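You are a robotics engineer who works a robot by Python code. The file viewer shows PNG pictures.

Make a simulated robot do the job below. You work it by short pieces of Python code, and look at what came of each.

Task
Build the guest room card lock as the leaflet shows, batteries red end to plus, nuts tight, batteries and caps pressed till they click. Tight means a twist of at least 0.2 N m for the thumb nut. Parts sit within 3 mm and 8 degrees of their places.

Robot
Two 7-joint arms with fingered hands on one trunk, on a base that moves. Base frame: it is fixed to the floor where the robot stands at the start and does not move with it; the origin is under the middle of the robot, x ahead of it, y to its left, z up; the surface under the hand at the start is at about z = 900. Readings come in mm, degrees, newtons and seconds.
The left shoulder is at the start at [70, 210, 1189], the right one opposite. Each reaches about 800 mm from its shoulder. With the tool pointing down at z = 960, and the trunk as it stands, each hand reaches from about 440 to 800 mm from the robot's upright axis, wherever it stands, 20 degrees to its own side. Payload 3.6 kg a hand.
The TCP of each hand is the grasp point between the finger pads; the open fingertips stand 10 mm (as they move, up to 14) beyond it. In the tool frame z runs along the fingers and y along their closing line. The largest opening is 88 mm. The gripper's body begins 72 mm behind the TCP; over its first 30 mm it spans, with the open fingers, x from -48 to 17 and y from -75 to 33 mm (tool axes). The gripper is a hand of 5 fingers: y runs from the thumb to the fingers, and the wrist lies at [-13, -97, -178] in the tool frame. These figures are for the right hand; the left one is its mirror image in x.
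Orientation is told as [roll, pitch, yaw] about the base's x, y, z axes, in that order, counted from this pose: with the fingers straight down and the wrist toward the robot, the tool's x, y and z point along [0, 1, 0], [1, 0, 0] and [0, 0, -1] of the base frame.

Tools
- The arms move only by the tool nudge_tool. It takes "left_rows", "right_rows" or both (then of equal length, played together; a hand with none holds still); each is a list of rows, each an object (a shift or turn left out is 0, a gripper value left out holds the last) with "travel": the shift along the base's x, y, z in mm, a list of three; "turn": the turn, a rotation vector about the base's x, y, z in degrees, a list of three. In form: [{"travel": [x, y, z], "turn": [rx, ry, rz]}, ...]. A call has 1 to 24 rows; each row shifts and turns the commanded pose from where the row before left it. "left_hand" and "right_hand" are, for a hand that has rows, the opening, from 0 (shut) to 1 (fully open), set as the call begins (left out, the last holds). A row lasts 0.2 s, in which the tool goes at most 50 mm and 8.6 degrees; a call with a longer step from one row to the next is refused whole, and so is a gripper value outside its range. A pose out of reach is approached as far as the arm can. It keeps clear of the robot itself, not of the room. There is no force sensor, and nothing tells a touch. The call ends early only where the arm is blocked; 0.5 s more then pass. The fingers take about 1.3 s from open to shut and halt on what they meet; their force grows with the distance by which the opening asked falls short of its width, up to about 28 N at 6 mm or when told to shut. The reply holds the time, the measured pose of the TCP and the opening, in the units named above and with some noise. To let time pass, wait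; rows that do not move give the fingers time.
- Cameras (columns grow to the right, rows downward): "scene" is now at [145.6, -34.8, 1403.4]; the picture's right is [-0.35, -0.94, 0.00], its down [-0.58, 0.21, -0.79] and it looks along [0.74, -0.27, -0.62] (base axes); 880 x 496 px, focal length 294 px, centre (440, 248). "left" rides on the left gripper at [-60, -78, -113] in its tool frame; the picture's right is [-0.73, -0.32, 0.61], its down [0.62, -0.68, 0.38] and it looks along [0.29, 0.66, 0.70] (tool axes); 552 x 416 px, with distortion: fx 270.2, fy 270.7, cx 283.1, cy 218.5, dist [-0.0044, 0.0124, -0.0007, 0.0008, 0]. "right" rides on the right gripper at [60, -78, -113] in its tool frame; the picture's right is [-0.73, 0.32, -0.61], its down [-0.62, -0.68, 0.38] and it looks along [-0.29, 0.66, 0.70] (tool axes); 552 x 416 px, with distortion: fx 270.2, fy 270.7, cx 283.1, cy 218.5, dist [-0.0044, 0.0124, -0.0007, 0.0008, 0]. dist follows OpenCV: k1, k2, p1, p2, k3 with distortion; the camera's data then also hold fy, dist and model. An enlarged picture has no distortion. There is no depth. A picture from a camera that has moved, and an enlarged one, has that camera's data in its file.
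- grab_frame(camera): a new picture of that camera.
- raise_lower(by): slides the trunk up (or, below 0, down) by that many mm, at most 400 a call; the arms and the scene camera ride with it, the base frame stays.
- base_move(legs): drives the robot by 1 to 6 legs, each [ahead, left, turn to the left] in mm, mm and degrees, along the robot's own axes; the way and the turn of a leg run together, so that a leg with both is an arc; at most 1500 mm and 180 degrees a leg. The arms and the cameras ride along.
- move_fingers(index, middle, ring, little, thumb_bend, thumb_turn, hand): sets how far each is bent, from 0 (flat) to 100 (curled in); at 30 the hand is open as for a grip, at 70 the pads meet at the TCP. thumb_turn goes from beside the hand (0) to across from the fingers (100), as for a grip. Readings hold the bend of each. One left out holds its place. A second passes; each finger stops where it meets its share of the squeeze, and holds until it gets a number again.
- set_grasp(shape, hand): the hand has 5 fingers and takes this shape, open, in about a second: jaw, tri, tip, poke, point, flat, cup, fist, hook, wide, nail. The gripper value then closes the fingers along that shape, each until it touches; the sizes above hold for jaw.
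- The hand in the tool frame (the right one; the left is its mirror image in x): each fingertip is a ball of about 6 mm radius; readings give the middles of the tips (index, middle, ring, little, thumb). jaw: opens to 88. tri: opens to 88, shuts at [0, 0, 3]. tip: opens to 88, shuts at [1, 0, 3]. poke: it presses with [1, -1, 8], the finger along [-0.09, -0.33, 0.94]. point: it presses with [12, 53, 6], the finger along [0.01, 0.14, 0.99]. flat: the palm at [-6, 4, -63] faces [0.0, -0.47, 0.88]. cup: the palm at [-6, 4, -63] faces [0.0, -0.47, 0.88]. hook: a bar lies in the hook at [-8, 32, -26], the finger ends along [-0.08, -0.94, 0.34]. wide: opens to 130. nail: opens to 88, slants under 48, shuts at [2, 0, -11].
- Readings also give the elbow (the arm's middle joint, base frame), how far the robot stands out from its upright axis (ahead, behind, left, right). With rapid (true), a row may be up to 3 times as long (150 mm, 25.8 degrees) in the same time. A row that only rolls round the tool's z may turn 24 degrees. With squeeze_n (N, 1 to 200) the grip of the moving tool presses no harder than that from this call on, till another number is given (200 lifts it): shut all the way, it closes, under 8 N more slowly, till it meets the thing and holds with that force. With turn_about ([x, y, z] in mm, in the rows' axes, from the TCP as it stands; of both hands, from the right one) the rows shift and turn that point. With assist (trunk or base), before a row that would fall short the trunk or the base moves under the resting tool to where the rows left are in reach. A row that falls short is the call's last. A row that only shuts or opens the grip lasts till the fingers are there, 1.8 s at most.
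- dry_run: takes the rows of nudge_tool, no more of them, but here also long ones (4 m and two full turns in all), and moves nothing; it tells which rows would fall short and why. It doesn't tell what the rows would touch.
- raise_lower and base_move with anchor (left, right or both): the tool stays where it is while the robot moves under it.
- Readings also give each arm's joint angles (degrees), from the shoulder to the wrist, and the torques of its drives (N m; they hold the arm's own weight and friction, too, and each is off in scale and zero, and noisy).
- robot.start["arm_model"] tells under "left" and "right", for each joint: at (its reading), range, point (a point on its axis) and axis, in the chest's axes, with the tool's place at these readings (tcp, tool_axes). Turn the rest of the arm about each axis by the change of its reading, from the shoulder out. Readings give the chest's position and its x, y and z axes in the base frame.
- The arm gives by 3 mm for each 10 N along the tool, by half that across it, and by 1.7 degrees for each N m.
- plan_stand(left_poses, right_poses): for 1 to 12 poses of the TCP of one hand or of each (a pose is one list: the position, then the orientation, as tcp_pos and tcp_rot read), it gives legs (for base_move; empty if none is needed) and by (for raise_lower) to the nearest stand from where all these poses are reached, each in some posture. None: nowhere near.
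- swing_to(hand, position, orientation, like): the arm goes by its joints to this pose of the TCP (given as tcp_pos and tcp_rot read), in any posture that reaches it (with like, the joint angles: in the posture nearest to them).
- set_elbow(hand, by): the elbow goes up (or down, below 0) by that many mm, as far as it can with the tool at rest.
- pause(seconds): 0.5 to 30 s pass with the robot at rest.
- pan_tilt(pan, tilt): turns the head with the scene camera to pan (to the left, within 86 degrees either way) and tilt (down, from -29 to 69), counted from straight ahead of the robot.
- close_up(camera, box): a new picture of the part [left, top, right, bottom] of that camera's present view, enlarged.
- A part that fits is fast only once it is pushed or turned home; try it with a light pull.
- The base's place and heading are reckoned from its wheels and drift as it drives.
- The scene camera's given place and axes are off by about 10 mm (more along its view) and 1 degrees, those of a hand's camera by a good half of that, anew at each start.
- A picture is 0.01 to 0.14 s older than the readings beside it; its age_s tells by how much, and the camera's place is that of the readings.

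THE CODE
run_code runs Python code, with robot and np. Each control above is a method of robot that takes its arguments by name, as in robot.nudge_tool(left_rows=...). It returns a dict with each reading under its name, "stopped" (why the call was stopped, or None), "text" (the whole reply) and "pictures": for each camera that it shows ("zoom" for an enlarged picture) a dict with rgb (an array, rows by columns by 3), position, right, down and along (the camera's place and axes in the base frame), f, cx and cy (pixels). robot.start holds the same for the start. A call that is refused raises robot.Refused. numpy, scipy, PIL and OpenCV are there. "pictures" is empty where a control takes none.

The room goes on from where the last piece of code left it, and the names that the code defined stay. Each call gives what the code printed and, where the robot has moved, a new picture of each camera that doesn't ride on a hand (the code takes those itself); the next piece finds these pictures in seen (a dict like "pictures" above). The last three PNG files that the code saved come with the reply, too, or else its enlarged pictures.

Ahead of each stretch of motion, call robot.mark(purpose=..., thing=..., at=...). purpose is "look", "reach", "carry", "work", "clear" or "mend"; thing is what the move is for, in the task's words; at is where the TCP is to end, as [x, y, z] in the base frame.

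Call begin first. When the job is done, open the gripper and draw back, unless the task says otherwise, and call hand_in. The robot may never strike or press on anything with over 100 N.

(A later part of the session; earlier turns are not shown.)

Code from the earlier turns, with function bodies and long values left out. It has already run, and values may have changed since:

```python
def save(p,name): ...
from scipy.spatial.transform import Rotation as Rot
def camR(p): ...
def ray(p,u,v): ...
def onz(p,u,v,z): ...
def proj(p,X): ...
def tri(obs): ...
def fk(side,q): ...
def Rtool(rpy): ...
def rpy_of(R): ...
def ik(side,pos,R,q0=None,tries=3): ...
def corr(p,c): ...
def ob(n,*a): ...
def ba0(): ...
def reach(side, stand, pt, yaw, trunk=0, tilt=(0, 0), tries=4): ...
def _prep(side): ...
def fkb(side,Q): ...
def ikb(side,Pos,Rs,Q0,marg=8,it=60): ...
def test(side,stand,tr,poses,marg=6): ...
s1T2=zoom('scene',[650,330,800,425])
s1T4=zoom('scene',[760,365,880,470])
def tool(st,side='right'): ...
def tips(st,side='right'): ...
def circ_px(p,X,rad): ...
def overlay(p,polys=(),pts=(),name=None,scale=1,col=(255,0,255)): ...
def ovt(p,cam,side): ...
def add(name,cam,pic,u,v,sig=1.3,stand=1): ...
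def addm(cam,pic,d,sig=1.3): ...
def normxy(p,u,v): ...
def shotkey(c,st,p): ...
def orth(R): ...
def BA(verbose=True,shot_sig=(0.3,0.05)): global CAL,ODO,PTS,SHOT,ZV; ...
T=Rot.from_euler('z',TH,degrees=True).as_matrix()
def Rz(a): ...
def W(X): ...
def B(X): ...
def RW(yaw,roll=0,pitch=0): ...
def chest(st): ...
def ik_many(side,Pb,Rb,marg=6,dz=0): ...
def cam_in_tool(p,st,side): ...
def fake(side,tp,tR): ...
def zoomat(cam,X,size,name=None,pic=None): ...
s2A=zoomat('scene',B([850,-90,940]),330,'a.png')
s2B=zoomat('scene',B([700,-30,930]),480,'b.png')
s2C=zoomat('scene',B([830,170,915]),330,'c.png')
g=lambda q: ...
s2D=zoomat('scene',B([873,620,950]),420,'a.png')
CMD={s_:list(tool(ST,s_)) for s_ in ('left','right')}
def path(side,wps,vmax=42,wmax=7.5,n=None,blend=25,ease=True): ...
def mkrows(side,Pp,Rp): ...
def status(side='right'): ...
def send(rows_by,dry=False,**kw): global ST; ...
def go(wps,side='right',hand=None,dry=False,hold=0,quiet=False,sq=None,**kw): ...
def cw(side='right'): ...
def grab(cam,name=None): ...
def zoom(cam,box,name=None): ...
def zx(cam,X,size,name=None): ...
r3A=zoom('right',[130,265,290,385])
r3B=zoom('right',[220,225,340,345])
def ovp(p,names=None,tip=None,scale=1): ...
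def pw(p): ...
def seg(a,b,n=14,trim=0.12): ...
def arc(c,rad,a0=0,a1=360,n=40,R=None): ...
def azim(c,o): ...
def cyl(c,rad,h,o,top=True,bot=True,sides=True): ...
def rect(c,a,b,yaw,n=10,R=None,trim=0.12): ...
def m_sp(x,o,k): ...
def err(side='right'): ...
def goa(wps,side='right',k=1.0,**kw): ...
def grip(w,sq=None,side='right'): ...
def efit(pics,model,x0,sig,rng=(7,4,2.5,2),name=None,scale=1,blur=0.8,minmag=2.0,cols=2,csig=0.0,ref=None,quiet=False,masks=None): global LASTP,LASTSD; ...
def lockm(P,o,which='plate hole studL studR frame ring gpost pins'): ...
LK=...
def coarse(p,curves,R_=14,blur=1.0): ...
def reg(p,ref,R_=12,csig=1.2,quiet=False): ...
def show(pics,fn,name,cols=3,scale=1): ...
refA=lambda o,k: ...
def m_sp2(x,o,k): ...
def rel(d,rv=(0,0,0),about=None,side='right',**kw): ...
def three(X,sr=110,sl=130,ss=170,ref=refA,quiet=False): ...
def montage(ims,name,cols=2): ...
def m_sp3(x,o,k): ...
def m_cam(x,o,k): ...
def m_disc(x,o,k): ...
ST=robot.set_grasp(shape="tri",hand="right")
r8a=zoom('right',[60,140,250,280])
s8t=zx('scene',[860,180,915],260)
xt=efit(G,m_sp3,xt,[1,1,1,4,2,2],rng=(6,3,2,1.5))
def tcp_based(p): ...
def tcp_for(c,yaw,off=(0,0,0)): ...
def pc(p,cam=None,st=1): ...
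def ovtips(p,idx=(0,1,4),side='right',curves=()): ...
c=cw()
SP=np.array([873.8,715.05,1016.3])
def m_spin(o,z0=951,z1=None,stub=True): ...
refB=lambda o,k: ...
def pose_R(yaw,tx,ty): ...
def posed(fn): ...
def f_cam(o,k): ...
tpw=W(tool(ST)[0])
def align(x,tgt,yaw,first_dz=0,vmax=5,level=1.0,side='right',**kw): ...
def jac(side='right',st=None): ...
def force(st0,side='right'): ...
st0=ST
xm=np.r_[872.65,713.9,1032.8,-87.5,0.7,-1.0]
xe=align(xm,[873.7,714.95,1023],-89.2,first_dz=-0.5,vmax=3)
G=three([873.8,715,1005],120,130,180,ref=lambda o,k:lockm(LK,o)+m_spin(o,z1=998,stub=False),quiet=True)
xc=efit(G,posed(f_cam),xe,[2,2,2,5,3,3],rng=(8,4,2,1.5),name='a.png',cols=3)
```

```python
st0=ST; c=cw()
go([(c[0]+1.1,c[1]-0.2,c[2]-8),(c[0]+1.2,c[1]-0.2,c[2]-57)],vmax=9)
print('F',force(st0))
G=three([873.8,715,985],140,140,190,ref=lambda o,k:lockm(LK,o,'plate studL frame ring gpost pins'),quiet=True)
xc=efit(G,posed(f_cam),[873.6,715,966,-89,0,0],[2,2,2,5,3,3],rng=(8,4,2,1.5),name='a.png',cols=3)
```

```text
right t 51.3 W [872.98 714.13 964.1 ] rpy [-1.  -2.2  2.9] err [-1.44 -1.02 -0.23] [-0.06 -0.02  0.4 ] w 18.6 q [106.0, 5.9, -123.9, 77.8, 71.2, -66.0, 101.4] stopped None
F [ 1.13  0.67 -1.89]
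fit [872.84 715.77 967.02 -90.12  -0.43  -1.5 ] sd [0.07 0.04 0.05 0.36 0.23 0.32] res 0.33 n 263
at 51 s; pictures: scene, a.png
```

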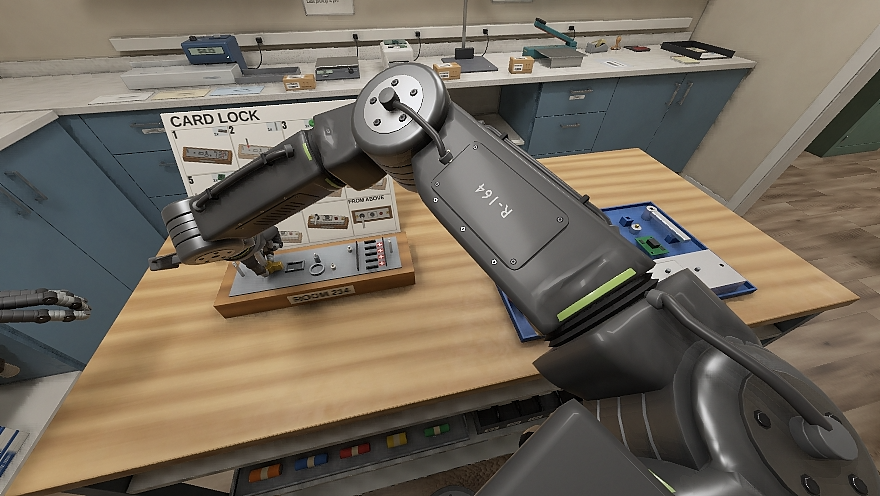

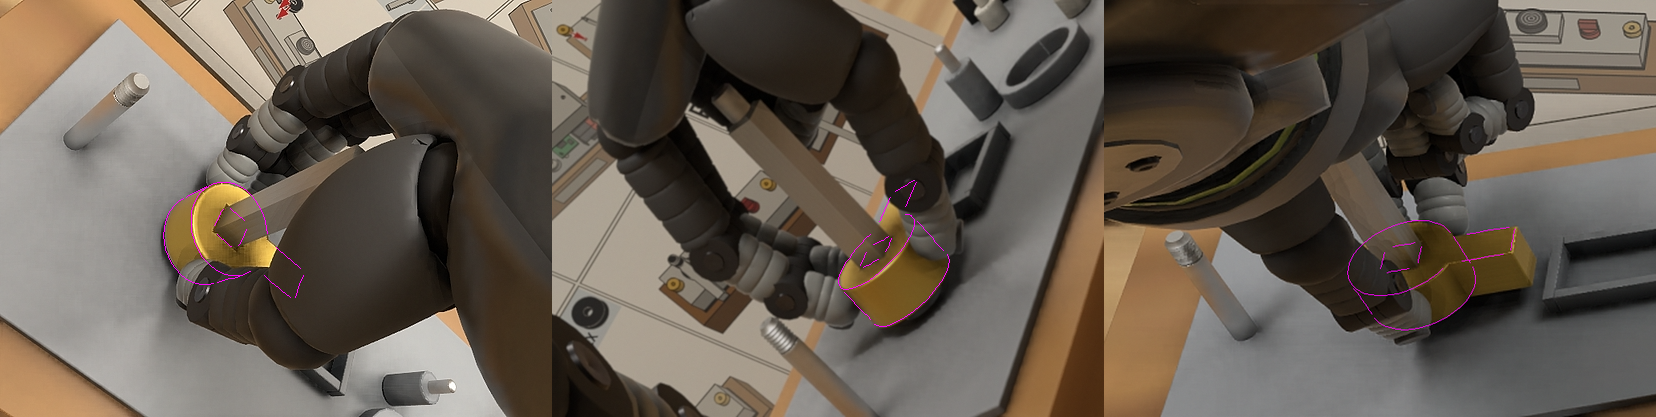

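```python
st0=ST; c=cw()
go([(c[0]+0.5,c[1]-0.3,c[2]-5.3)],vmax=3)
print('F',force(st0))
robot.mark(purpose="clear",thing="the cam",at=B([873,715,1045]).tolist())
c=cw()
go([(c[0],c[1],c[2]+1)],hand=0.48,hold=2,quiet=True)
go([(c[0]+1,c[1],1045)],vmax=25)
G=three([873.8,715,975],120,130,170,ref=lambda o,k:lockm(LK,o,'plate studL frame ring gpost pins'),quiet=True)
xc=efit(G,posed(f_cam),[873.6,715,962,-89,0,0],[2,2,2,5,3,3],rng=(8,4,2,1.5),name='a.png',cols=3)
```

```text
right t 52.1 W [874.66 714.12 960.5 ] rpy [-1.  -2.2  2.9] err [-0.26 -0.72  1.47] [-0.06 -0.02  0.4 ] w 18.6 q [104.0, 6.9, -121.2, 77.6, 68.8, -67.7, 100.7] stopped None
F [ 0.59 -1.15  2.34]
right t 55.0 W [ 875.42  715.4  1045.2 ] rpy [-1.  -2.2  2.9] err [-0.51  0.56  0.2 ] [-0.06 -0.02  0.4 ] w 41.5 q [111.6, 8.8, -116.3, 77.9, 75.5, -72.9, 93.5] stopped None
fit [873.15 715.42 962.12 -89.06   0.52  -0.43] sd [0.04 0.03 0.04 0.25 0.15 0.2 ] res 0.25 n 347
at 55 s; pictures: scene, a.png
```

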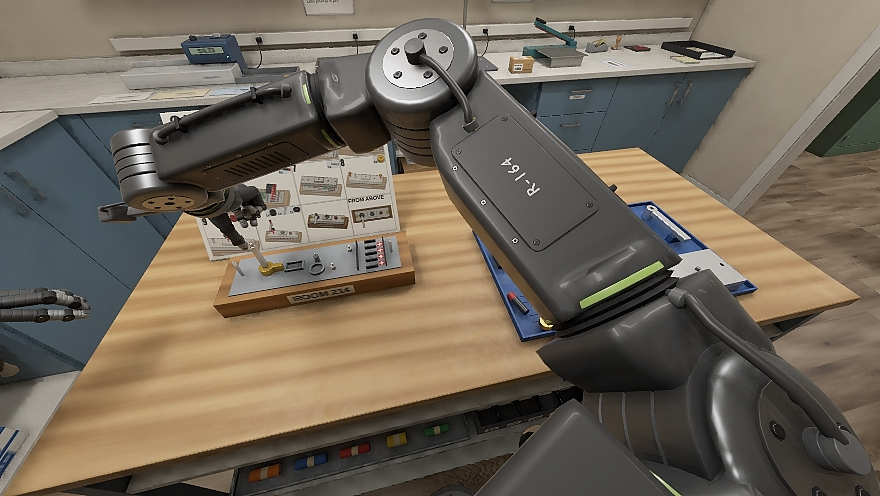

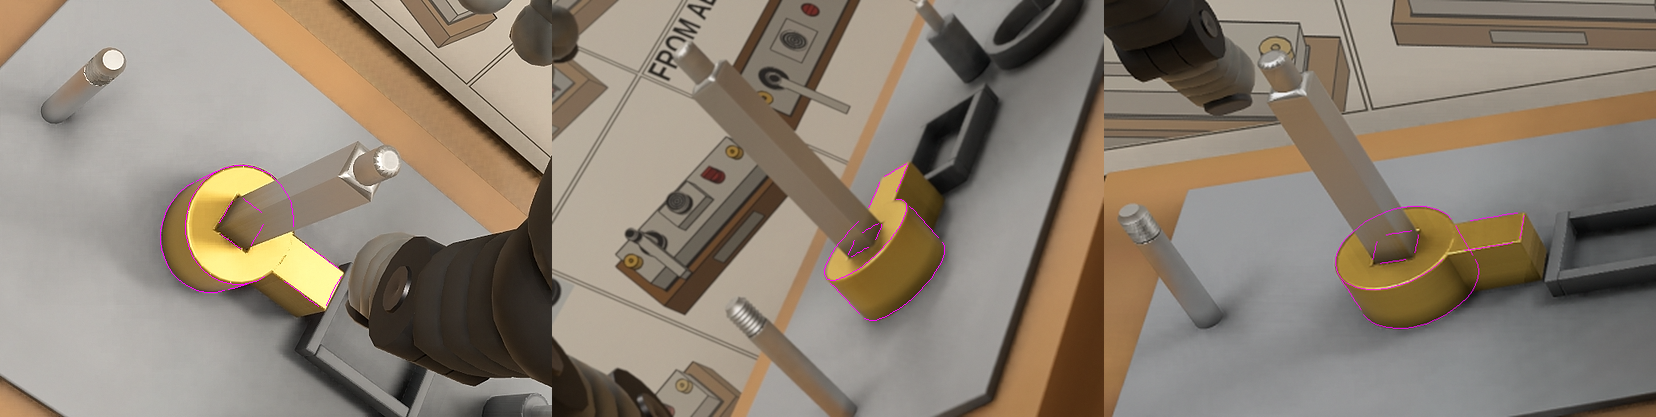

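```python
def m_sp4(x,o,k,z0=975):
    u,v,zt,yaw,tx,ty=x; a=8; R=pose_R(yaw,tx,ty); c=np.array([u,v,zt])
    az=azim(c,o); cs=[(1,1),(-1,1),(-1,-1)] if az>0 else [(-1,1),(-1,-1),(1,-1)]
    P=[c+R@[sx*a/2,sy*a/2,0] for sx,sy in cs]; d=R[:,2]
    return [seg(p_-d*2,p_-d*(1016-z0),24,0.0) for p_ in P]+[arc(c+d*7.0,2.9,R=R)]
xt=efit(G,lambda x,o,k:m_sp4(x,o,k,965),xt,[1,1,1,4,2,2],rng=(8,4,2,1.5))
robot.mark(purpose="reach",thing="the green disc",at=B([778,99.2,916.5]).tolist())
go([(865,640,1052,10),(800,230,1005,64),(777.5,98.5,958,78)],vmax=45,hand=0.56)
r11=zx('right',[778,99,914],85); s11=zx('scene',[778,99,925],130)
xg=efit([r11,s11],m_disc,[778,99.2,916.9,-12,17,10,8.9],[2,2,1,8,0.3,1,0.5],rng=(14,7,3,2),name='a.png')
```

```text
fit [ 872.81  716.09 1017.02    0.73   -0.6    -0.56] sd [0.04 0.03 0.05 0.29 0.06 0.07] res 0.22 n 327 
right t 59.7 W [775.14 100.1  957.5 ] rpy [-0.3  0.2 78.1] err [-2.36  1.59 -0.5 ] [-0.26 -0.25  0.11] w 48.3 q [90.7, 113.1, -99.6, 92.9, 126.3, -73.2, -82.9] stopped None
fit [777.91 100.05 917.09 -13.13  17.02   9.9    8.59] sd [0.03 0.02 0.04 1.11 0.02 0.09 0.07] res 0.36 n 202
at 60 s; pictures: scene, a.png
```

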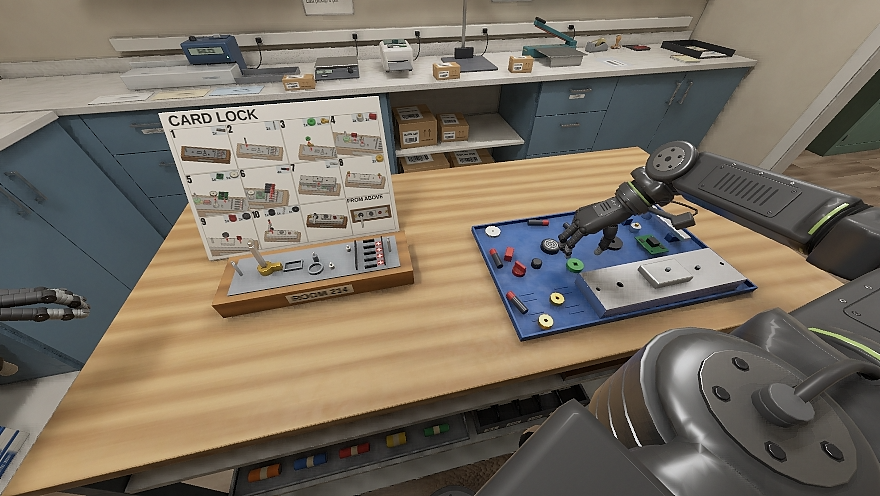

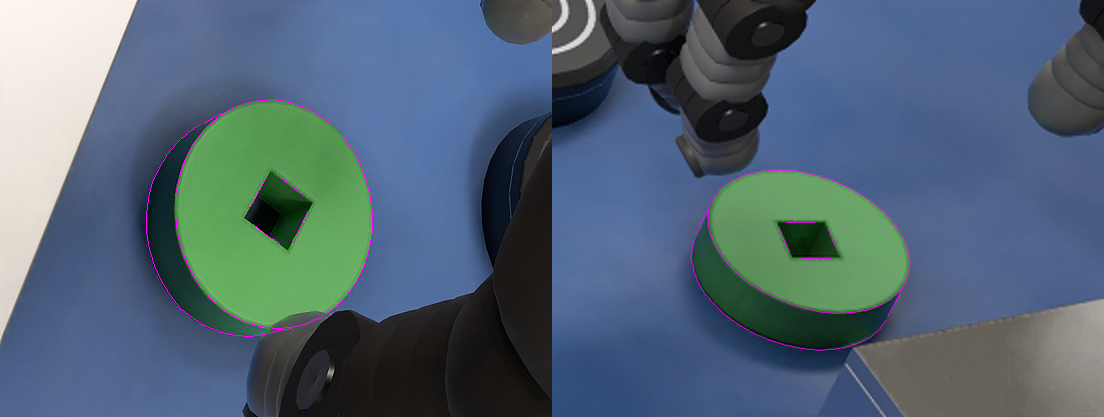

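```python
st0=ST
go([(778.6,98.8,917.0,77)],vmax=12); print('F',force(st0))
go([tuple(cw())],hand=0,sq=12,hold=0)
print(ST['right_fingertips'])
r11=zx('right',[778,99,914],85); s11=zx('scene',[778,99,925],130)
def f_disc(rad,h,a=0,hr=0):
    def f(o,k):
        c=np.zeros(3); return cyl(c,rad,h,o)+(rect(c,a,a,0,n=8,trim=.2) if a else [])+([arc(c,hr)] if hr else [])
    return f
f_green=f_disc(17,10,8.7)
xg=efit([r11,s11],posed(f_green),[777.9,99.7,917,-13,0,0],[2,2,1,5,3,3],rng=(10,6,3,2),name='a.png')
```

```text
right t 61.2 W [778.17  99.77 916.2 ] rpy [ 0.   0.1 77.4] err [-0.43  0.97 -0.8 ] [-0.1   0.02  0.4 ] w 48.3 q [87.7, 110.7, -105.8, 90.6, 129.9, -65.8, -88.2] stopped None
F [-1.03  0.24  0.88]
right t 62.7 W [778.33  99.93 916.1 ] rpy [ 0.   0.1 77.3] err [-0.27  1.13 -0.9 ] [-0.1   0.02  0.3 ] w 26.9 q [87.7, 110.7, -105.8, 90.6, 129.9, -65.8, -88.2] stopped None
[[7.9, 18.9, 2.8], [-7.4, 19.1, 2.6], [-20.9, -5.9, -49.4], [-30.5, -6.5, -53.8], [0.1, -20.6, 2.3]]
fit [779.7  100.08 916.35 -11.57   0.23   0.14] sd [0.04 0.04 0.05 1.04 0.27 0.22] res 0.39 n 170
at 63 s; pictures: scene, a.png
```

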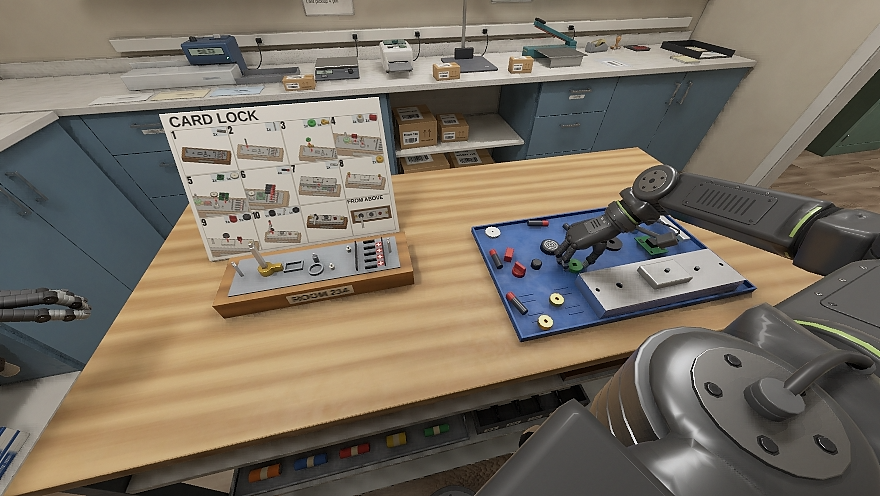

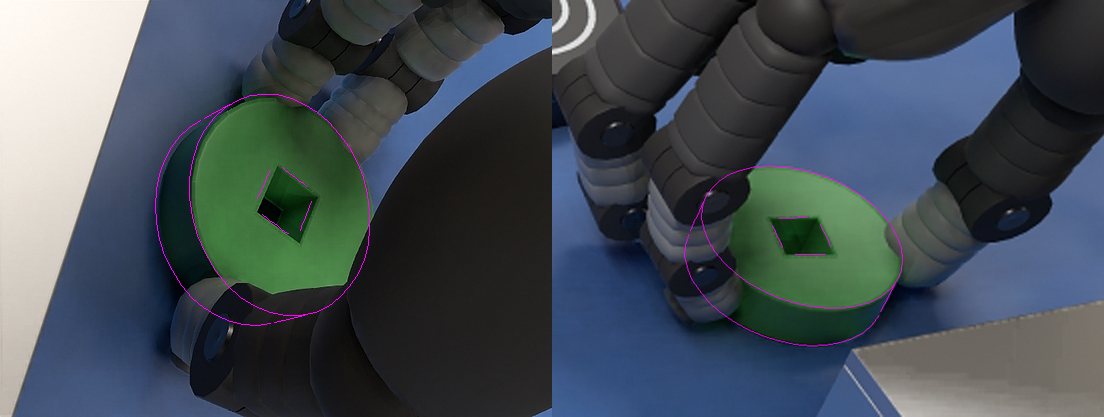

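```python
robot.mark(purpose="carry",thing="the green disc",at=B([873.5,715.3,972]).tolist())
c=cw(); SP=np.array([872.8,716.1,1016.6])
go([(c[0]+2,c[1],955,77),(800,190,1005,68),(872,650,1052,6),(872.4,717.2,1040,-0.5)],vmax=42)
refC=lambda o,k:lockm(LK,o,'plate studL frame ring gpost pins')
G=three([873.8,715,1005],130,150,190,ref=refC)
def both(fn): return lambda x,o,k:posed(fn)(x[:6],o,k)+m_sp4(x[6:],o,k,968)[:3]
tpw=W(tool(ST)[0])
xx=efit(G,both(f_green),[tpw[0]+.4,tpw[1]-1.3,tpw[2]+.5,-89.5,0,0]+list(xt),[2,2,2,5,3,3,1,1,0,2,1,1],rng=(12,6,3,2,1.5),name='a.png',cols=3)
```

```text
right t 67.6 W [ 871.27  717.99 1038.4 ] rpy [-0.2  0.1 -0.4] err [-1.12  0.79 -1.6 ] [-0.2  0.1  0.1] w 26.5 q [110.4, 7.7, -116.0, 75.9, 77.5, -73.9, 95.4] stopped None
right reg shift [ 0.34 -0.48  0.43] vs cam reading [ 0.34 -0.48  0.43]
left reg shift [-0.59  0.56  1.02] vs cam reading [-0.59  0.56  1.02]
scene reg shift [ 0.22 -0.62 -0.8 ] vs cam reading [ 0.22 -0.62 -0.8 ]
fit [ 871.65  716.05 1039.51  -89.57   -0.68    0.55  872.84  716.2  1017.02    0.85   -0.75   -0.48] sd [0.05 0.03 0.03 1.28 0.19 0.18 0.06 0.05 0.   0.34 0.09 0.12] res 0.24 n 492
at 68 s; pictures: scene, a.png
```

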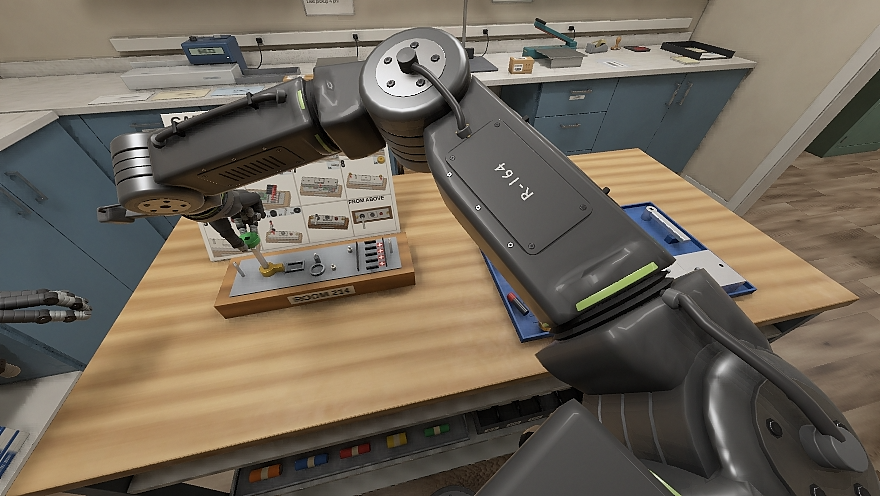

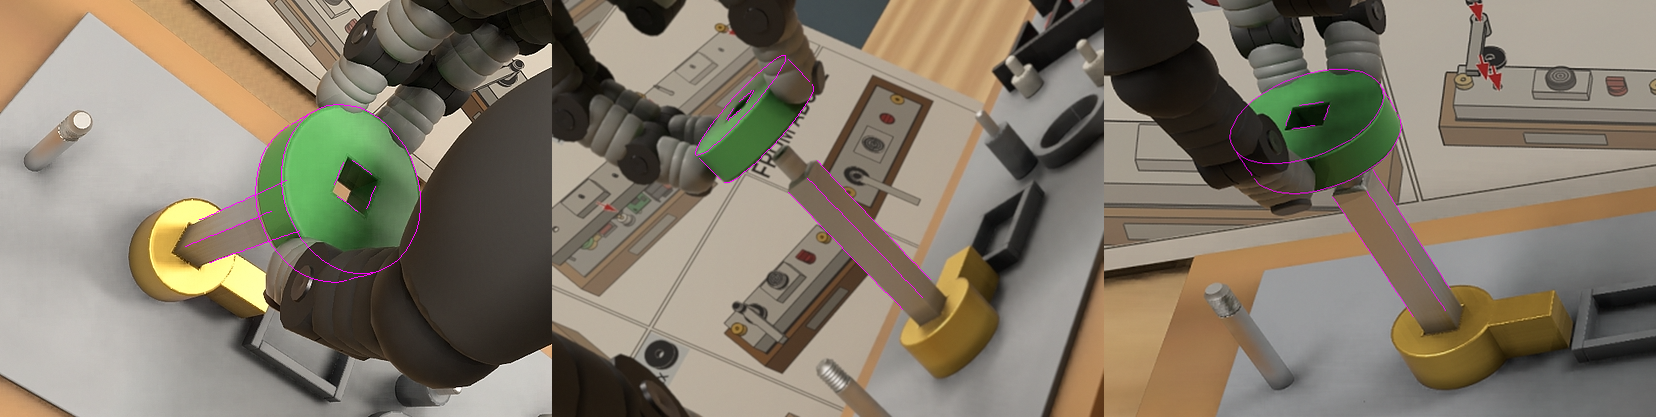

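```python
st0=ST
xe=align(xx[:6],[872.9,716.2,1028.3],-89.3,first_dz=-3,vmax=4,level=0)
print('F',force(st0))
G=three([873.8,715,1000],120,140,180,ref=refC,quiet=True)
xx=efit(G,both(f_green),list(xe)+list(xx[6:]),[2,2,2,5,3,3,1,1,0,2,1,1],rng=(8,4,2,1.5),name='a.png',cols=3)
```

```text
right t 68.9 W [ 873.39  717.91 1028.  ] rpy [-0.2  0.1 -0.4] err [-0.25  0.56 -0.79] [-0.2   0.1  -0.17] w 26.5 q [109.2, 7.6, -116.4, 75.6, 76.6, -73.3, 95.9] stopped None
F [-0.83 -1.28  2.33]
fit [ 873.6   715.92 1029.18  -89.74   -0.28    0.91  872.79  716.24 1017.02    0.73   -0.8    -0.57] sd [0.05 0.03 0.03 1.3  0.19 0.19 0.06 0.06 0.   0.33 0.1  0.12] res 0.24 n 465
at 69 s; pictures: scene, a.png
```

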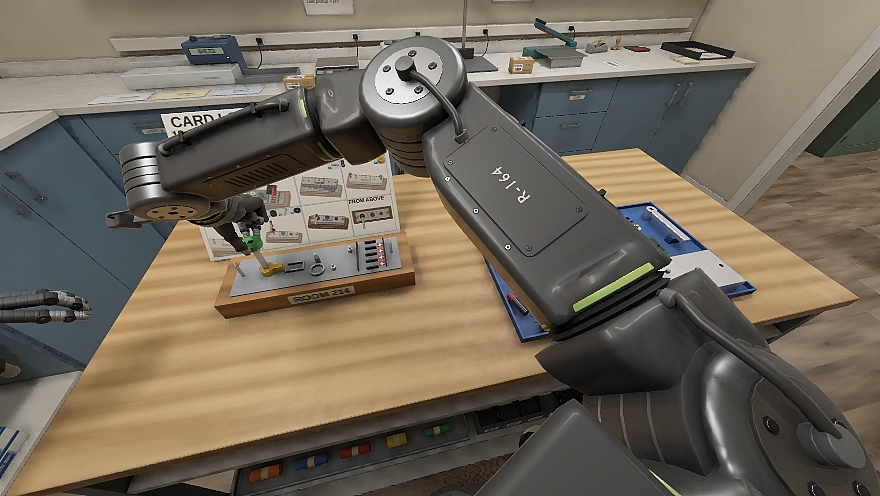

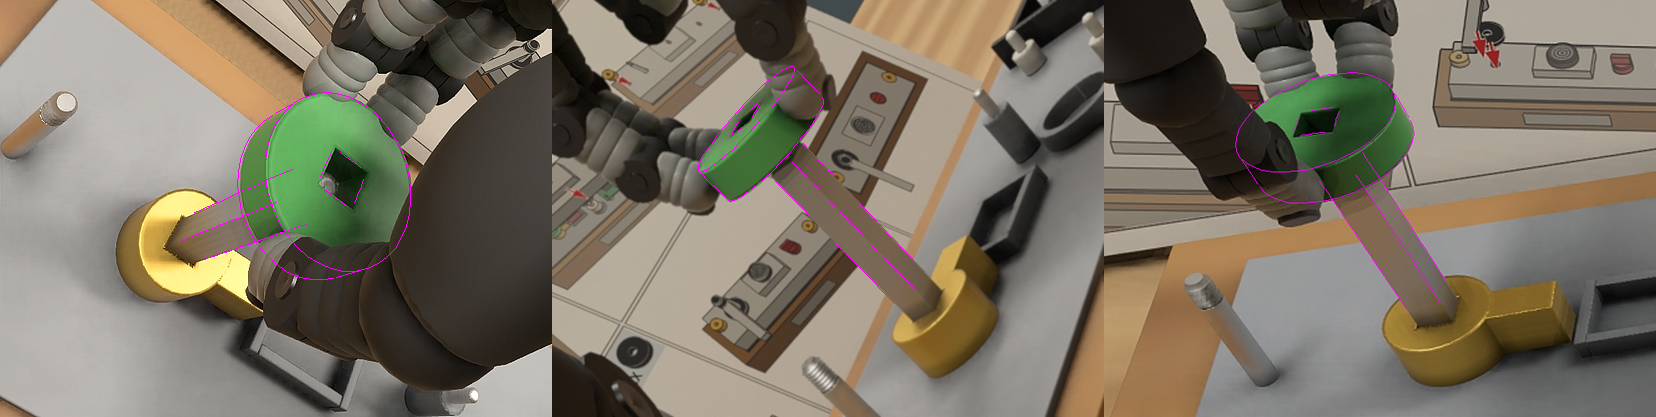

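```python
st0=ST; c=cw()
go([(c[0]-0.5,c[1]+0.3,c[2]-1),(c[0]-0.5,c[1]+0.3,c[2]-8)],vmax=3); F=force(st0); print('F',F)
G=three([873.8,715,1000],120,140,180,ref=refC,quiet=True)
xx=efit(G,both(f_green),list(xx[:6]+[-.5,.3,-8,0,0,0])+list(xx[6:]),[2,2,2,5,3,3,1,1,0,2,1,1],rng=(8,4,2,1.5),name='a.png',cols=3)
if xx[2]<1022.5 and F[2]<4:
    c=cw(); go([(c[0]+873.5-xx[0],c[1]+715.2-xx[1],c[2]-(xx[2]-972.1)-0.3)],vmax=9); print('F',force(st0))
    G=three([873.8,715,980],120,130,180,ref=refC,quiet=True)
    xg=efit(G,posed(f_green),[873.5,715.2,972.2,-89.5,0,0],[2,2,2,5,3,3],rng=(8,4,2,1.5),name='a.png',cols=3)
```

```text
right t 70.1 W [ 873.48  717.94 1020.4 ] rpy [-0.2  0.1 -0.4] err [ 0.35  0.29 -0.39] [-0.2   0.1  -0.17] w 26.5 q [108.4, 7.5, -116.7, 75.8, 75.7, -72.9, 96.7] stopped None
F [ 0.26  0.1  -0.49]
fit [ 872.86  716.18 1020.83  -90.72   -0.5     0.6   872.74  716.1  1017.02    0.75   -0.7    -0.66] sd [0.05 0.03 0.03 1.42 0.18 0.18 0.09 0.08 0.   0.38 0.14 0.16] res 0.24 n 439 
right t 71.9 W [873.01 716.75 971.7 ] rpy [-0.2  0.1  0.1] err [-0.76  0.08 -0.06] [-0.2   0.1   0.33] w 26.5 q [104.2, 6.7, -119.7, 75.7, 72.2, -69.3, 100.1] stopped None
F [0.74 0.85 1.13]
fit [872.95 714.75 972.11 -91.44  -0.49   0.32] sd [0.05 0.03 0.04 1.58 0.23 0.22] res 0.29 n 233
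at 72 s; pictures: scene, a.png
```

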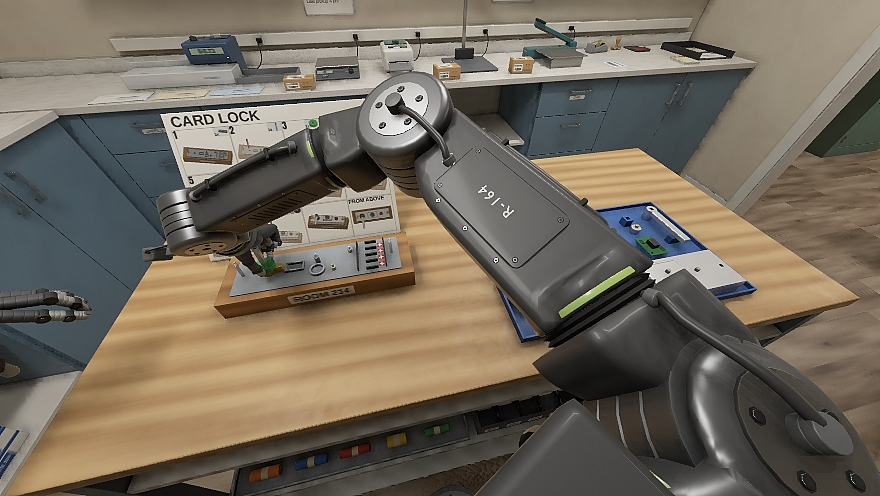

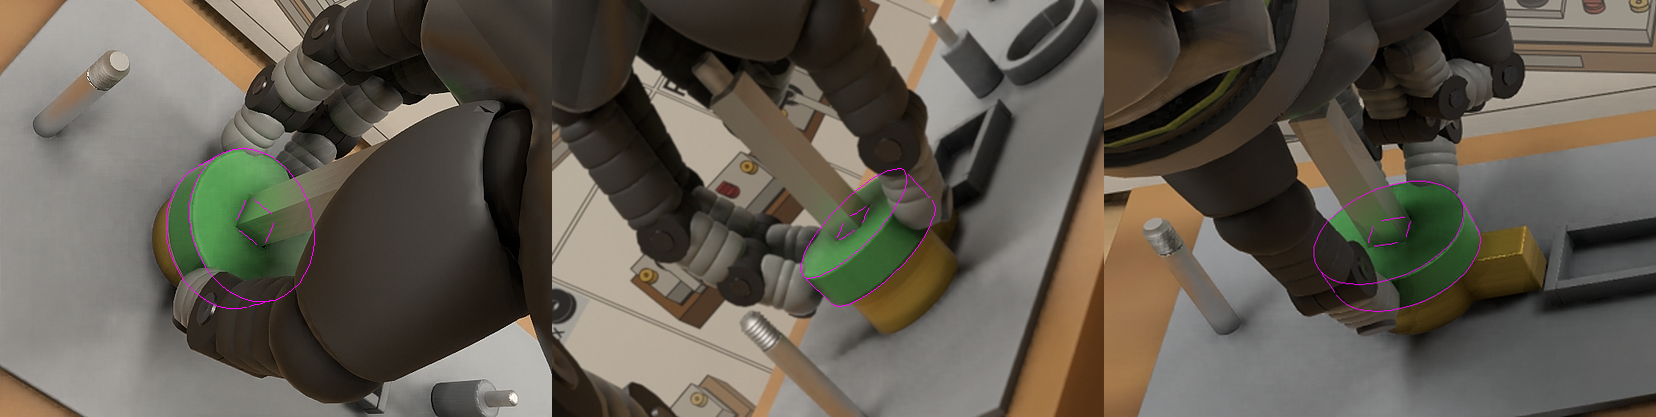

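```python
for q_ in (s2A,s2B,s2D,s1T2,s1T4): q_['_cam']='scene'
r3A['_st']=r3B['_st']
def m_motor(x,o,k):
    u,v,zt,rad,h,pr_,ph=x; c=np.array([u,v,zt]); return cyl(c,rad,h,o)+cyl(c+[0,0,ph],pr_,ph,o)
xm=efit([r3A,s2A],m_motor,[851.7,-104.3,921,11,14,3.6,8],[1,1,2,1,2,1,2],rng=(8,4,2,1.5),csig=0.5,name='b.png')
def f_box(a,b,h):
    def f(o,k):
        c=np.zeros(3); out=rect(c,a,b,0,n=10); P=[np.array([sx*a/2,sy*b/2,0]) for sx,sy in ((1,1),(-1,1),(-1,-1),(1,-1))]
        vis=[o[1]>b/2,o[0]<-a/2,o[1]<-b/2,o[0]>a/2]
        for i in range(4):
            if vis[i]: out.append(seg(P[i]-[0,0,h],P[(i+1)%4]-[0,0,h],10))
            if vis[i] or vis[i-1]: out.append(seg(P[i],P[i]-[0,0,h],6))
        return out
    return f
q=pw(r8a); print([onz(q,*uv,922.7) for uv in [(353,167),(411,153),(462,248),(406,273)]])
print([onz(pw(s2C),*uv,922.7) for uv in [(279,212),(320,220),(308,268),(265,261)]])
```

```text
fit [ 851.44 -104.53  922.11   10.67   14.49    3.91    6.91] sd [0.46 0.53 0.97 0.06 0.18 0.03 0.13] res 0.26 n 301 [[0.0, -0.0, 0.1], [0.0, 0.1, -0.2]]
[array([821.9 , 227.74, 922.7 ]), array([830.75, 240.82, 922.7 ]), array([853.37, 226.17, 922.7 ]), array([844.98, 211.91, 922.7 ])]
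[array([853.85, 223.72, 922.7 ]), array([846.39, 210.33, 922.7 ]), array([824.27, 224.51, 922.7 ]), array([831.13, 238.51, 922.7 ])]
at 72 s; pictures: b.png
```

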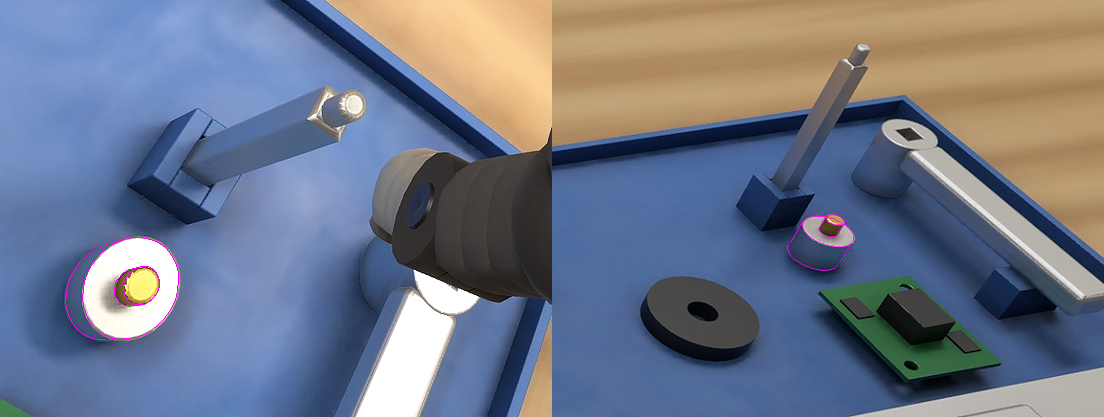

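```python
def m_box(x,o,k): return posed(f_box(*x[4:7]))(np.r_[x[:4],0,0],o,k)
xb=efit([r8a,s8t],m_box,[838.3,225.8,922.7,-33,28,16,16],[1,1,1,4,1,1,1],rng=(8,4,2,1.5),csig=0.5,name='b.png')
def f_batt(o,k,Lb=49,rad=7.1,band=11):
    # axis along x (red end at +x), origin at the centre
    d=np.array([0,o[1],o[2]]); D=np.linalg.norm(d); d/=D; n_=np.array([0,-d[2],d[1]]); a=np.arccos(rad/D); out=[]
    for s_ in (-1,1):
        e=rad*(np.cos(a)*d+s_*np.sin(a)*n_); out.append(seg(e+[-Lb/2,0,0],e+[Lb/2,0,0],20,0.05))
    t=np.linspace(-a*0.85,a*0.85,14)[:,None]; ring_=rad*(np.cos(t)*d+np.sin(t)*n_)
    out.append(ring_+[Lb/2-band,0,0])
    for s_ in (-1,1):
        out.append((ring_ if s_*o[0]<Lb/2 else -ring_)*0.93+[s_*Lb/2,0,0])
    return out
def m_batt(x,o,k): return posed(lambda o,k:f_batt(o,k,*x[4:7]))(np.r_[x[:4],0,0],o,k)
q=pw(s2C); 
for nm,(a,b) in dict(b2=((238,326),(193,236)),b3=((400,70),(522,71)),b4=((617,81),(700,152))).items():
    A_,B_=onz(q,*a,914),onz(q,*b,914); print(nm,(A_+B_)/2,np.degrees(np.arctan2(*(B_-A_)[1::-1])),np.linalg.norm(B_-A_))
q=pw(r8a); print('knob',[onz(q,*uv,931) for uv in [(160,62),(283,97)]])
```

```text
Traceback (most recent call last):
  File "code62", line 3, in <module>
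    xb=efit([r8a,s8t],m_box,[838.3,225.8,922.7,-33,28,16,16],[1,1,1,4,1,1,1],rng=(8,4,2,1.5),csig=0.5,name='b.png')
  File "code39", line 30, in efit
    s_=least_squares(f,x[fr],loss='cauchy',f_scale=max(0.7,R_/3),max_nfev=25,xtol=1e-7); x[fr]=s_.x
  File "code39", line 29, in f
    return np.r_[np.concatenate([((pj(k,np.concatenate(curves(xx,k)),xx)-Tg)*N).sum(1)[ok] for k,(Tg,N,ok) in enumerate(data)]),(y-x0[fr])/sig[fr]]
                                   ~~~~~~~~~~~~~~~~~~~~~~~~~~~~~~~~~~~~~^~~
ValueError: operands could not be broadcast together with shapes (62,2) (78,2)
at 72 s; pictures: none, as the robot has not moved
```

```python
_VIS={}; _efit=efit
def efit(*a,**k):
    _VIS.clear(); return _efit(*a,**k)
def f_box(a,b,h,tag='box'):
    def f(o,k):
        c=np.zeros(3); out=rect(c,a,b,0,n=10); P=[np.array([sx*a/2,sy*b/2,0]) for sx,sy in ((1,1),(-1,1),(-1,-1),(1,-1))]
        vis=_VIS.setdefault((tag,k),[o[1]>b/2,o[0]<-a/2,o[1]<-b/2,o[0]>a/2])
        for i in range(4):
            if vis[i]: out.append(seg(P[i]-[0,0,h],P[(i+1)%4]-[0,0,h],10))
            if vis[i] or vis[i-1]: out.append(seg(P[i],P[i]-[0,0,h],6))
        return out
    return f
xb=efit([r8a,s8t],m_box,[838.3,225.8,922.7,-33,28,16,16],[1,1,1,4,1,1,1],rng=(8,4,2,1.5),csig=0.5,name='b.png')
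def f_batt(o,k,Lb=49,rad=7.1,band=11):
    d=np.array([0,o[1],o[2]]); D=np.linalg.norm(d); d/=D; n_=np.array([0,-d[2],d[1]]); a=np.arccos(rad/D); out=[]
    for s_ in (-1,1):
        e=rad*(np.cos(a)*d+s_*np.sin(a)*n_); out.append(seg(e+[-Lb/2,0,0],e+[Lb/2,0,0],20,0.05))
    t=np.linspace(-a*0.85,a*0.85,14)[:,None]; ring_=rad*(np.cos(t)*d+np.sin(t)*n_)
    out.append(ring_+[Lb/2-band,0,0])
    for s_ in (-1,1):
        out.append((ring_ if _VIS.setdefault(('b',k,s_),s_*o[0]<Lb/2) else -ring_)*0.93+[s_*Lb/2,0,0])
    return out
def m_batt(x,o,k): return posed(lambda o,k:f_batt(o,k,*x[4:7]))(np.r_[x[:4],0,0],o,k)
q=pw(s2C); 
for nm,(a,b) in dict(b2=((238,326),(193,236)),b3=((400,70),(522,71)),b4=((617,81),(700,152))).items():
    A_,B_=onz(q,*a,914),onz(q,*b,914); print(nm,(A_+B_)/2,np.degrees(np.arctan2(*(B_-A_)[1::-1])),np.linalg.norm(B_-A_))
q=pw(r8a); print('knob',[onz(q,*uv,931) for uv in [(160,62),(283,97)]])
```

```text
fit [838.   225.86 923.9  -32.82  27.91  15.88  16.38] sd [0.72 0.39 0.66 0.2  0.12 0.08 0.15] res 0.2 n 169 [[0.5, 0.1, -0.1], [-0.1, -0.1, 0.0]]
b2 [833.7  255.76 914.  ] -0.043183288087858866 46.54056466791846
b3 [923.2  112.46 914.  ] -103.73488284192545 50.987344858955794
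b4 [879.    47.34 914.  ] -168.16720148430068 47.75346213461871
knob [array([780.88, 216.86, 931.  ]), array([801.79, 226.89, 931.  ])]
at 72 s; pictures: b.png
```

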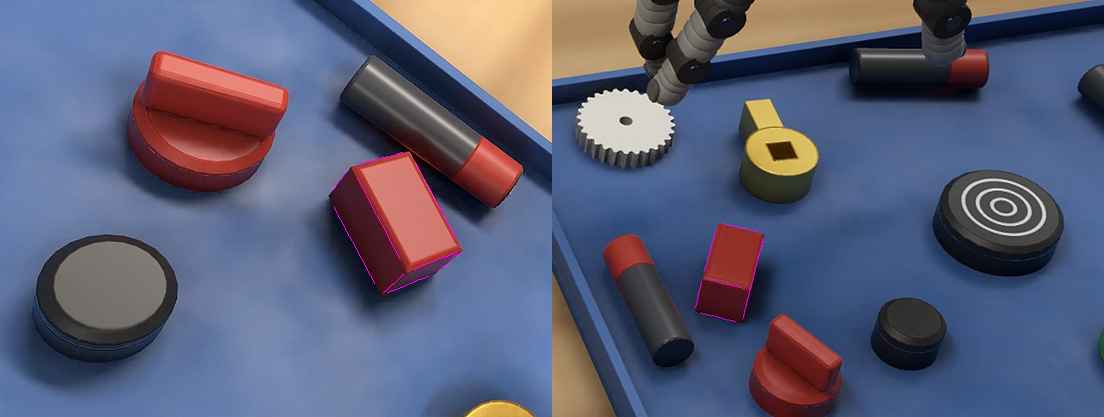

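```python
robot.mark(purpose="clear",thing="the green disc",at=B([873,716,1045]).tolist())
c=cw()
go([(c[0],c[1],c[2]+1)],hand=0.55,hold=2,quiet=True)
go([(c[0],c[1],1045)],vmax=25,quiet=True)
tp=tcp_for([838,225.9,919.5],57.2,(3.5,1.2,2.7)); print(tp)
robot.mark(purpose="reach",thing="the red block",at=B(tp).tolist())
go([(870,640,1052,8),(845,340,1005,48),(tp[0]+1,tp[1]-0.5,950,57.2)],vmax=45,hand=0.29)
print(ST['right_fingertips'])
r12=zx('right',[838,228,918],90); s12=zx('scene',[838,226,930],130)
xb=efit([r12,s12],m_box,xb,[2,2,0.5,3,0,0,0],rng=(12,6,3,2),name='a.png')
xb2=efit([r12],m_batt,[833.7,255.8,914,0,49,7.1,11],[2,2,0,3,2,0.3,2],rng=(12,6,3,2),name='b.png')
```

```text
[840.29 223.   922.2 ]
right t 78.8 W [839.83 222.75 949.  ] rpy [-0.1  0.2 57.2] err [-1.46  0.25 -1.  ] [-0.22  0.02  0.  ] w 23.7 q [118.0, 105.4, -122.6, 107.0, 102.2, -55.5, -36.1] stopped None
[[6.9, 19.0, 4.5], [-7.0, 17.9, 3.2], [-20.9, -6.1, -46.3], [-30.8, -7.4, -51.7], [-0.4, -19.0, 3.1]]
fit [838.71 225.25 922.45 -32.98  27.91  15.88  16.38] sd [0.06 0.04 0.09 0.14 0.   0.   0.  ] res 0.39 n 136 
fit [833.21 255.19 914.     0.09  48.84   7.18   7.44] sd [0.07 0.04 0.   0.17 0.14 0.04 0.29] res 0.25 n 71
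at 79 s; pictures: scene, a.png, b.png
```

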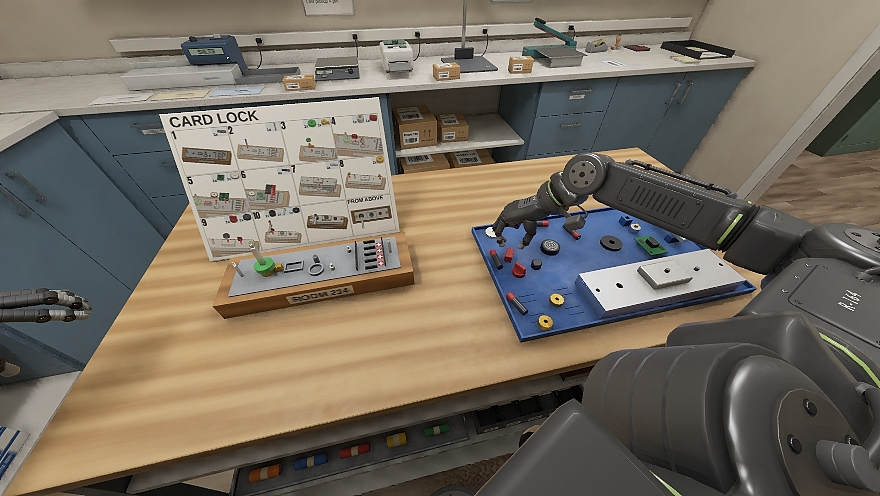

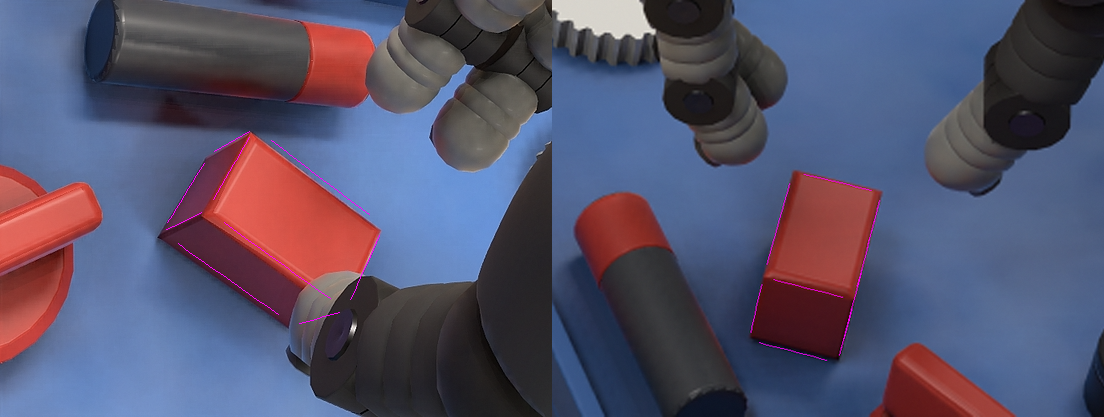

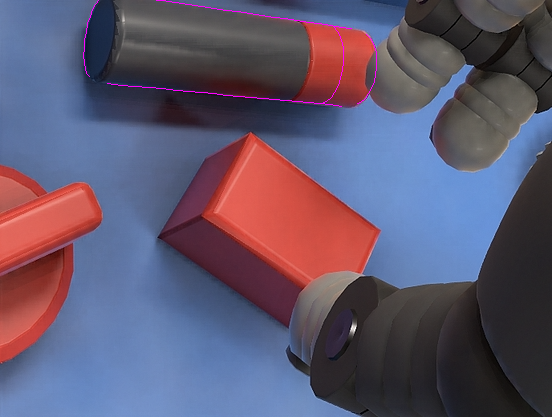

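```python
st0=ST; c=cw()
go([(c[0]+0.2,c[1]-0.3,923.0)],vmax=9,hand=0.265); print('F',force(st0),W(tips(ST)[[0,1,4]]))
go([tuple(cw())],hand=0,sq=12)
print(ST['right_fingertips'])
r12=zx('right',[838,228,918],90); s12=zx('scene',[838,226,930],130)
f_block=f_box(28,16,16.3)
xb=efit([r12,s12],posed(f_block),[838,225.4,923.3,-33,0,0],[2,2,1,4,3,3],rng=(12,6,3,2),name='a.png',csig=0.4)
```

```text
right t 80.2 W [840.32 223.21 922.5 ] rpy [-0.1  0.2 57.2] err [-1.17  1.02 -0.5 ] [-0.22  0.02  0.  ] w 23.0 q [116.2, 104.2, -126.4, 105.4, 103.2, -50.1, -38.7] stopped None
F [-1.12 -0.47  1.7 ] [[844.22 241.62 918.23]
 [854.96 234.1  919.15]
 [830.36 207.01 919.47]]
right t 81.7 W [840.22 223.18 922.3 ] rpy [-0.1  0.2 57.2] err [-1.27  0.99 -0.7 ] [-0.22  0.02  0.  ] w 10.3 q [116.2, 104.2, -126.4, 105.4, 103.2, -50.1, -38.7] stopped None
[[7.6, 10.7, 4.1], [-7.1, 11.2, 2.2], [-21.0, -6.1, -50.8], [-29.5, -7.0, -56.2], [0.6, -12.9, 1.8]]
fit [837.9  224.88 922.61 -33.4   -0.64   1.24] sd [0.46 0.49 0.53 0.2  0.25 0.21] res 0.31 n 147 [[0.1, -0.1, 0.1], [-1.6, 0.6, -0.0]]
at 82 s; pictures: scene, a.png
```

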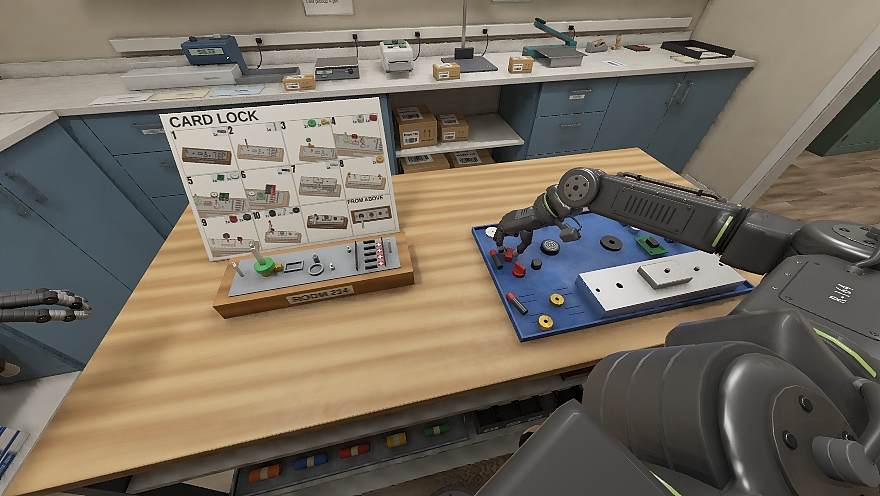

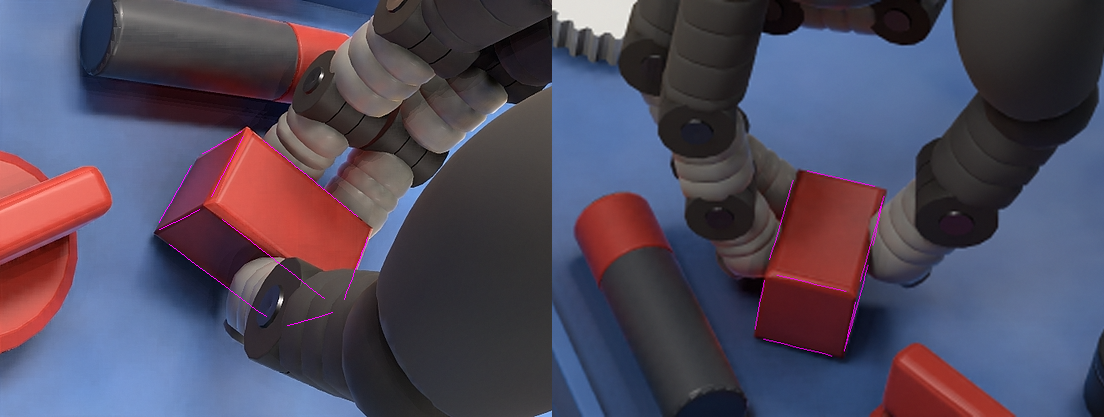

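```python
robot.mark(purpose="carry",thing="the red block",at=B([873.4,664,964]).tolist())
c=cw()
go([(c[0],c[1],960,57.2),(850,330,1018,42),(872,610,1015,4),(873.8,664,998,0.4),(873.8,664,976,0.4)],vmax=42)
refD=lambda o,k:lockm(LK,o,'plate studL ring gpost pins')+[c_ for c_ in lockm(LK,o,'frame')[:4]]+cyl([873.1,714.9,972.1],17,10,o,top=False)
G=three([873.6,660,962],120,130,170,ref=refD)
tpw=W(tool(ST)[0])
xb=efit(G,posed(f_block),[tpw[0]+.2,tpw[1]+2.9,tpw[2]+.6,-90,0,0],[2,2,2,4,3,3],rng=(12,6,3,2,1.5),name='a.png',cols=3)
```

```text
right t 85.8 W [875.2  664.07 974.7 ] rpy [-0.2  0.2  0.5] err [ 1.4   0.07 -1.3 ] [-0.2  0.2  0.1] w 10.4 q [107.3, 16.4, -121.0, 88.1, 69.1, -68.9, 102.6] stopped None
right reg shift [-0.39 -0.43  0.73] vs cam reading [-0.39 -0.43  0.73]
left reg shift [-1.23  1.43  0.51] vs cam reading [-1.23  1.43  0.51]
scene reg shift [-0.18 -0.97 -0.37] vs cam reading [-0.18 -0.97 -0.37]
fit [874.56 667.51 976.82 -91.13  -1.33   0.99] sd [0.07 0.04 0.05 0.34 0.21 0.33] res 0.48 n 207
at 86 s; pictures: scene, a.png
```

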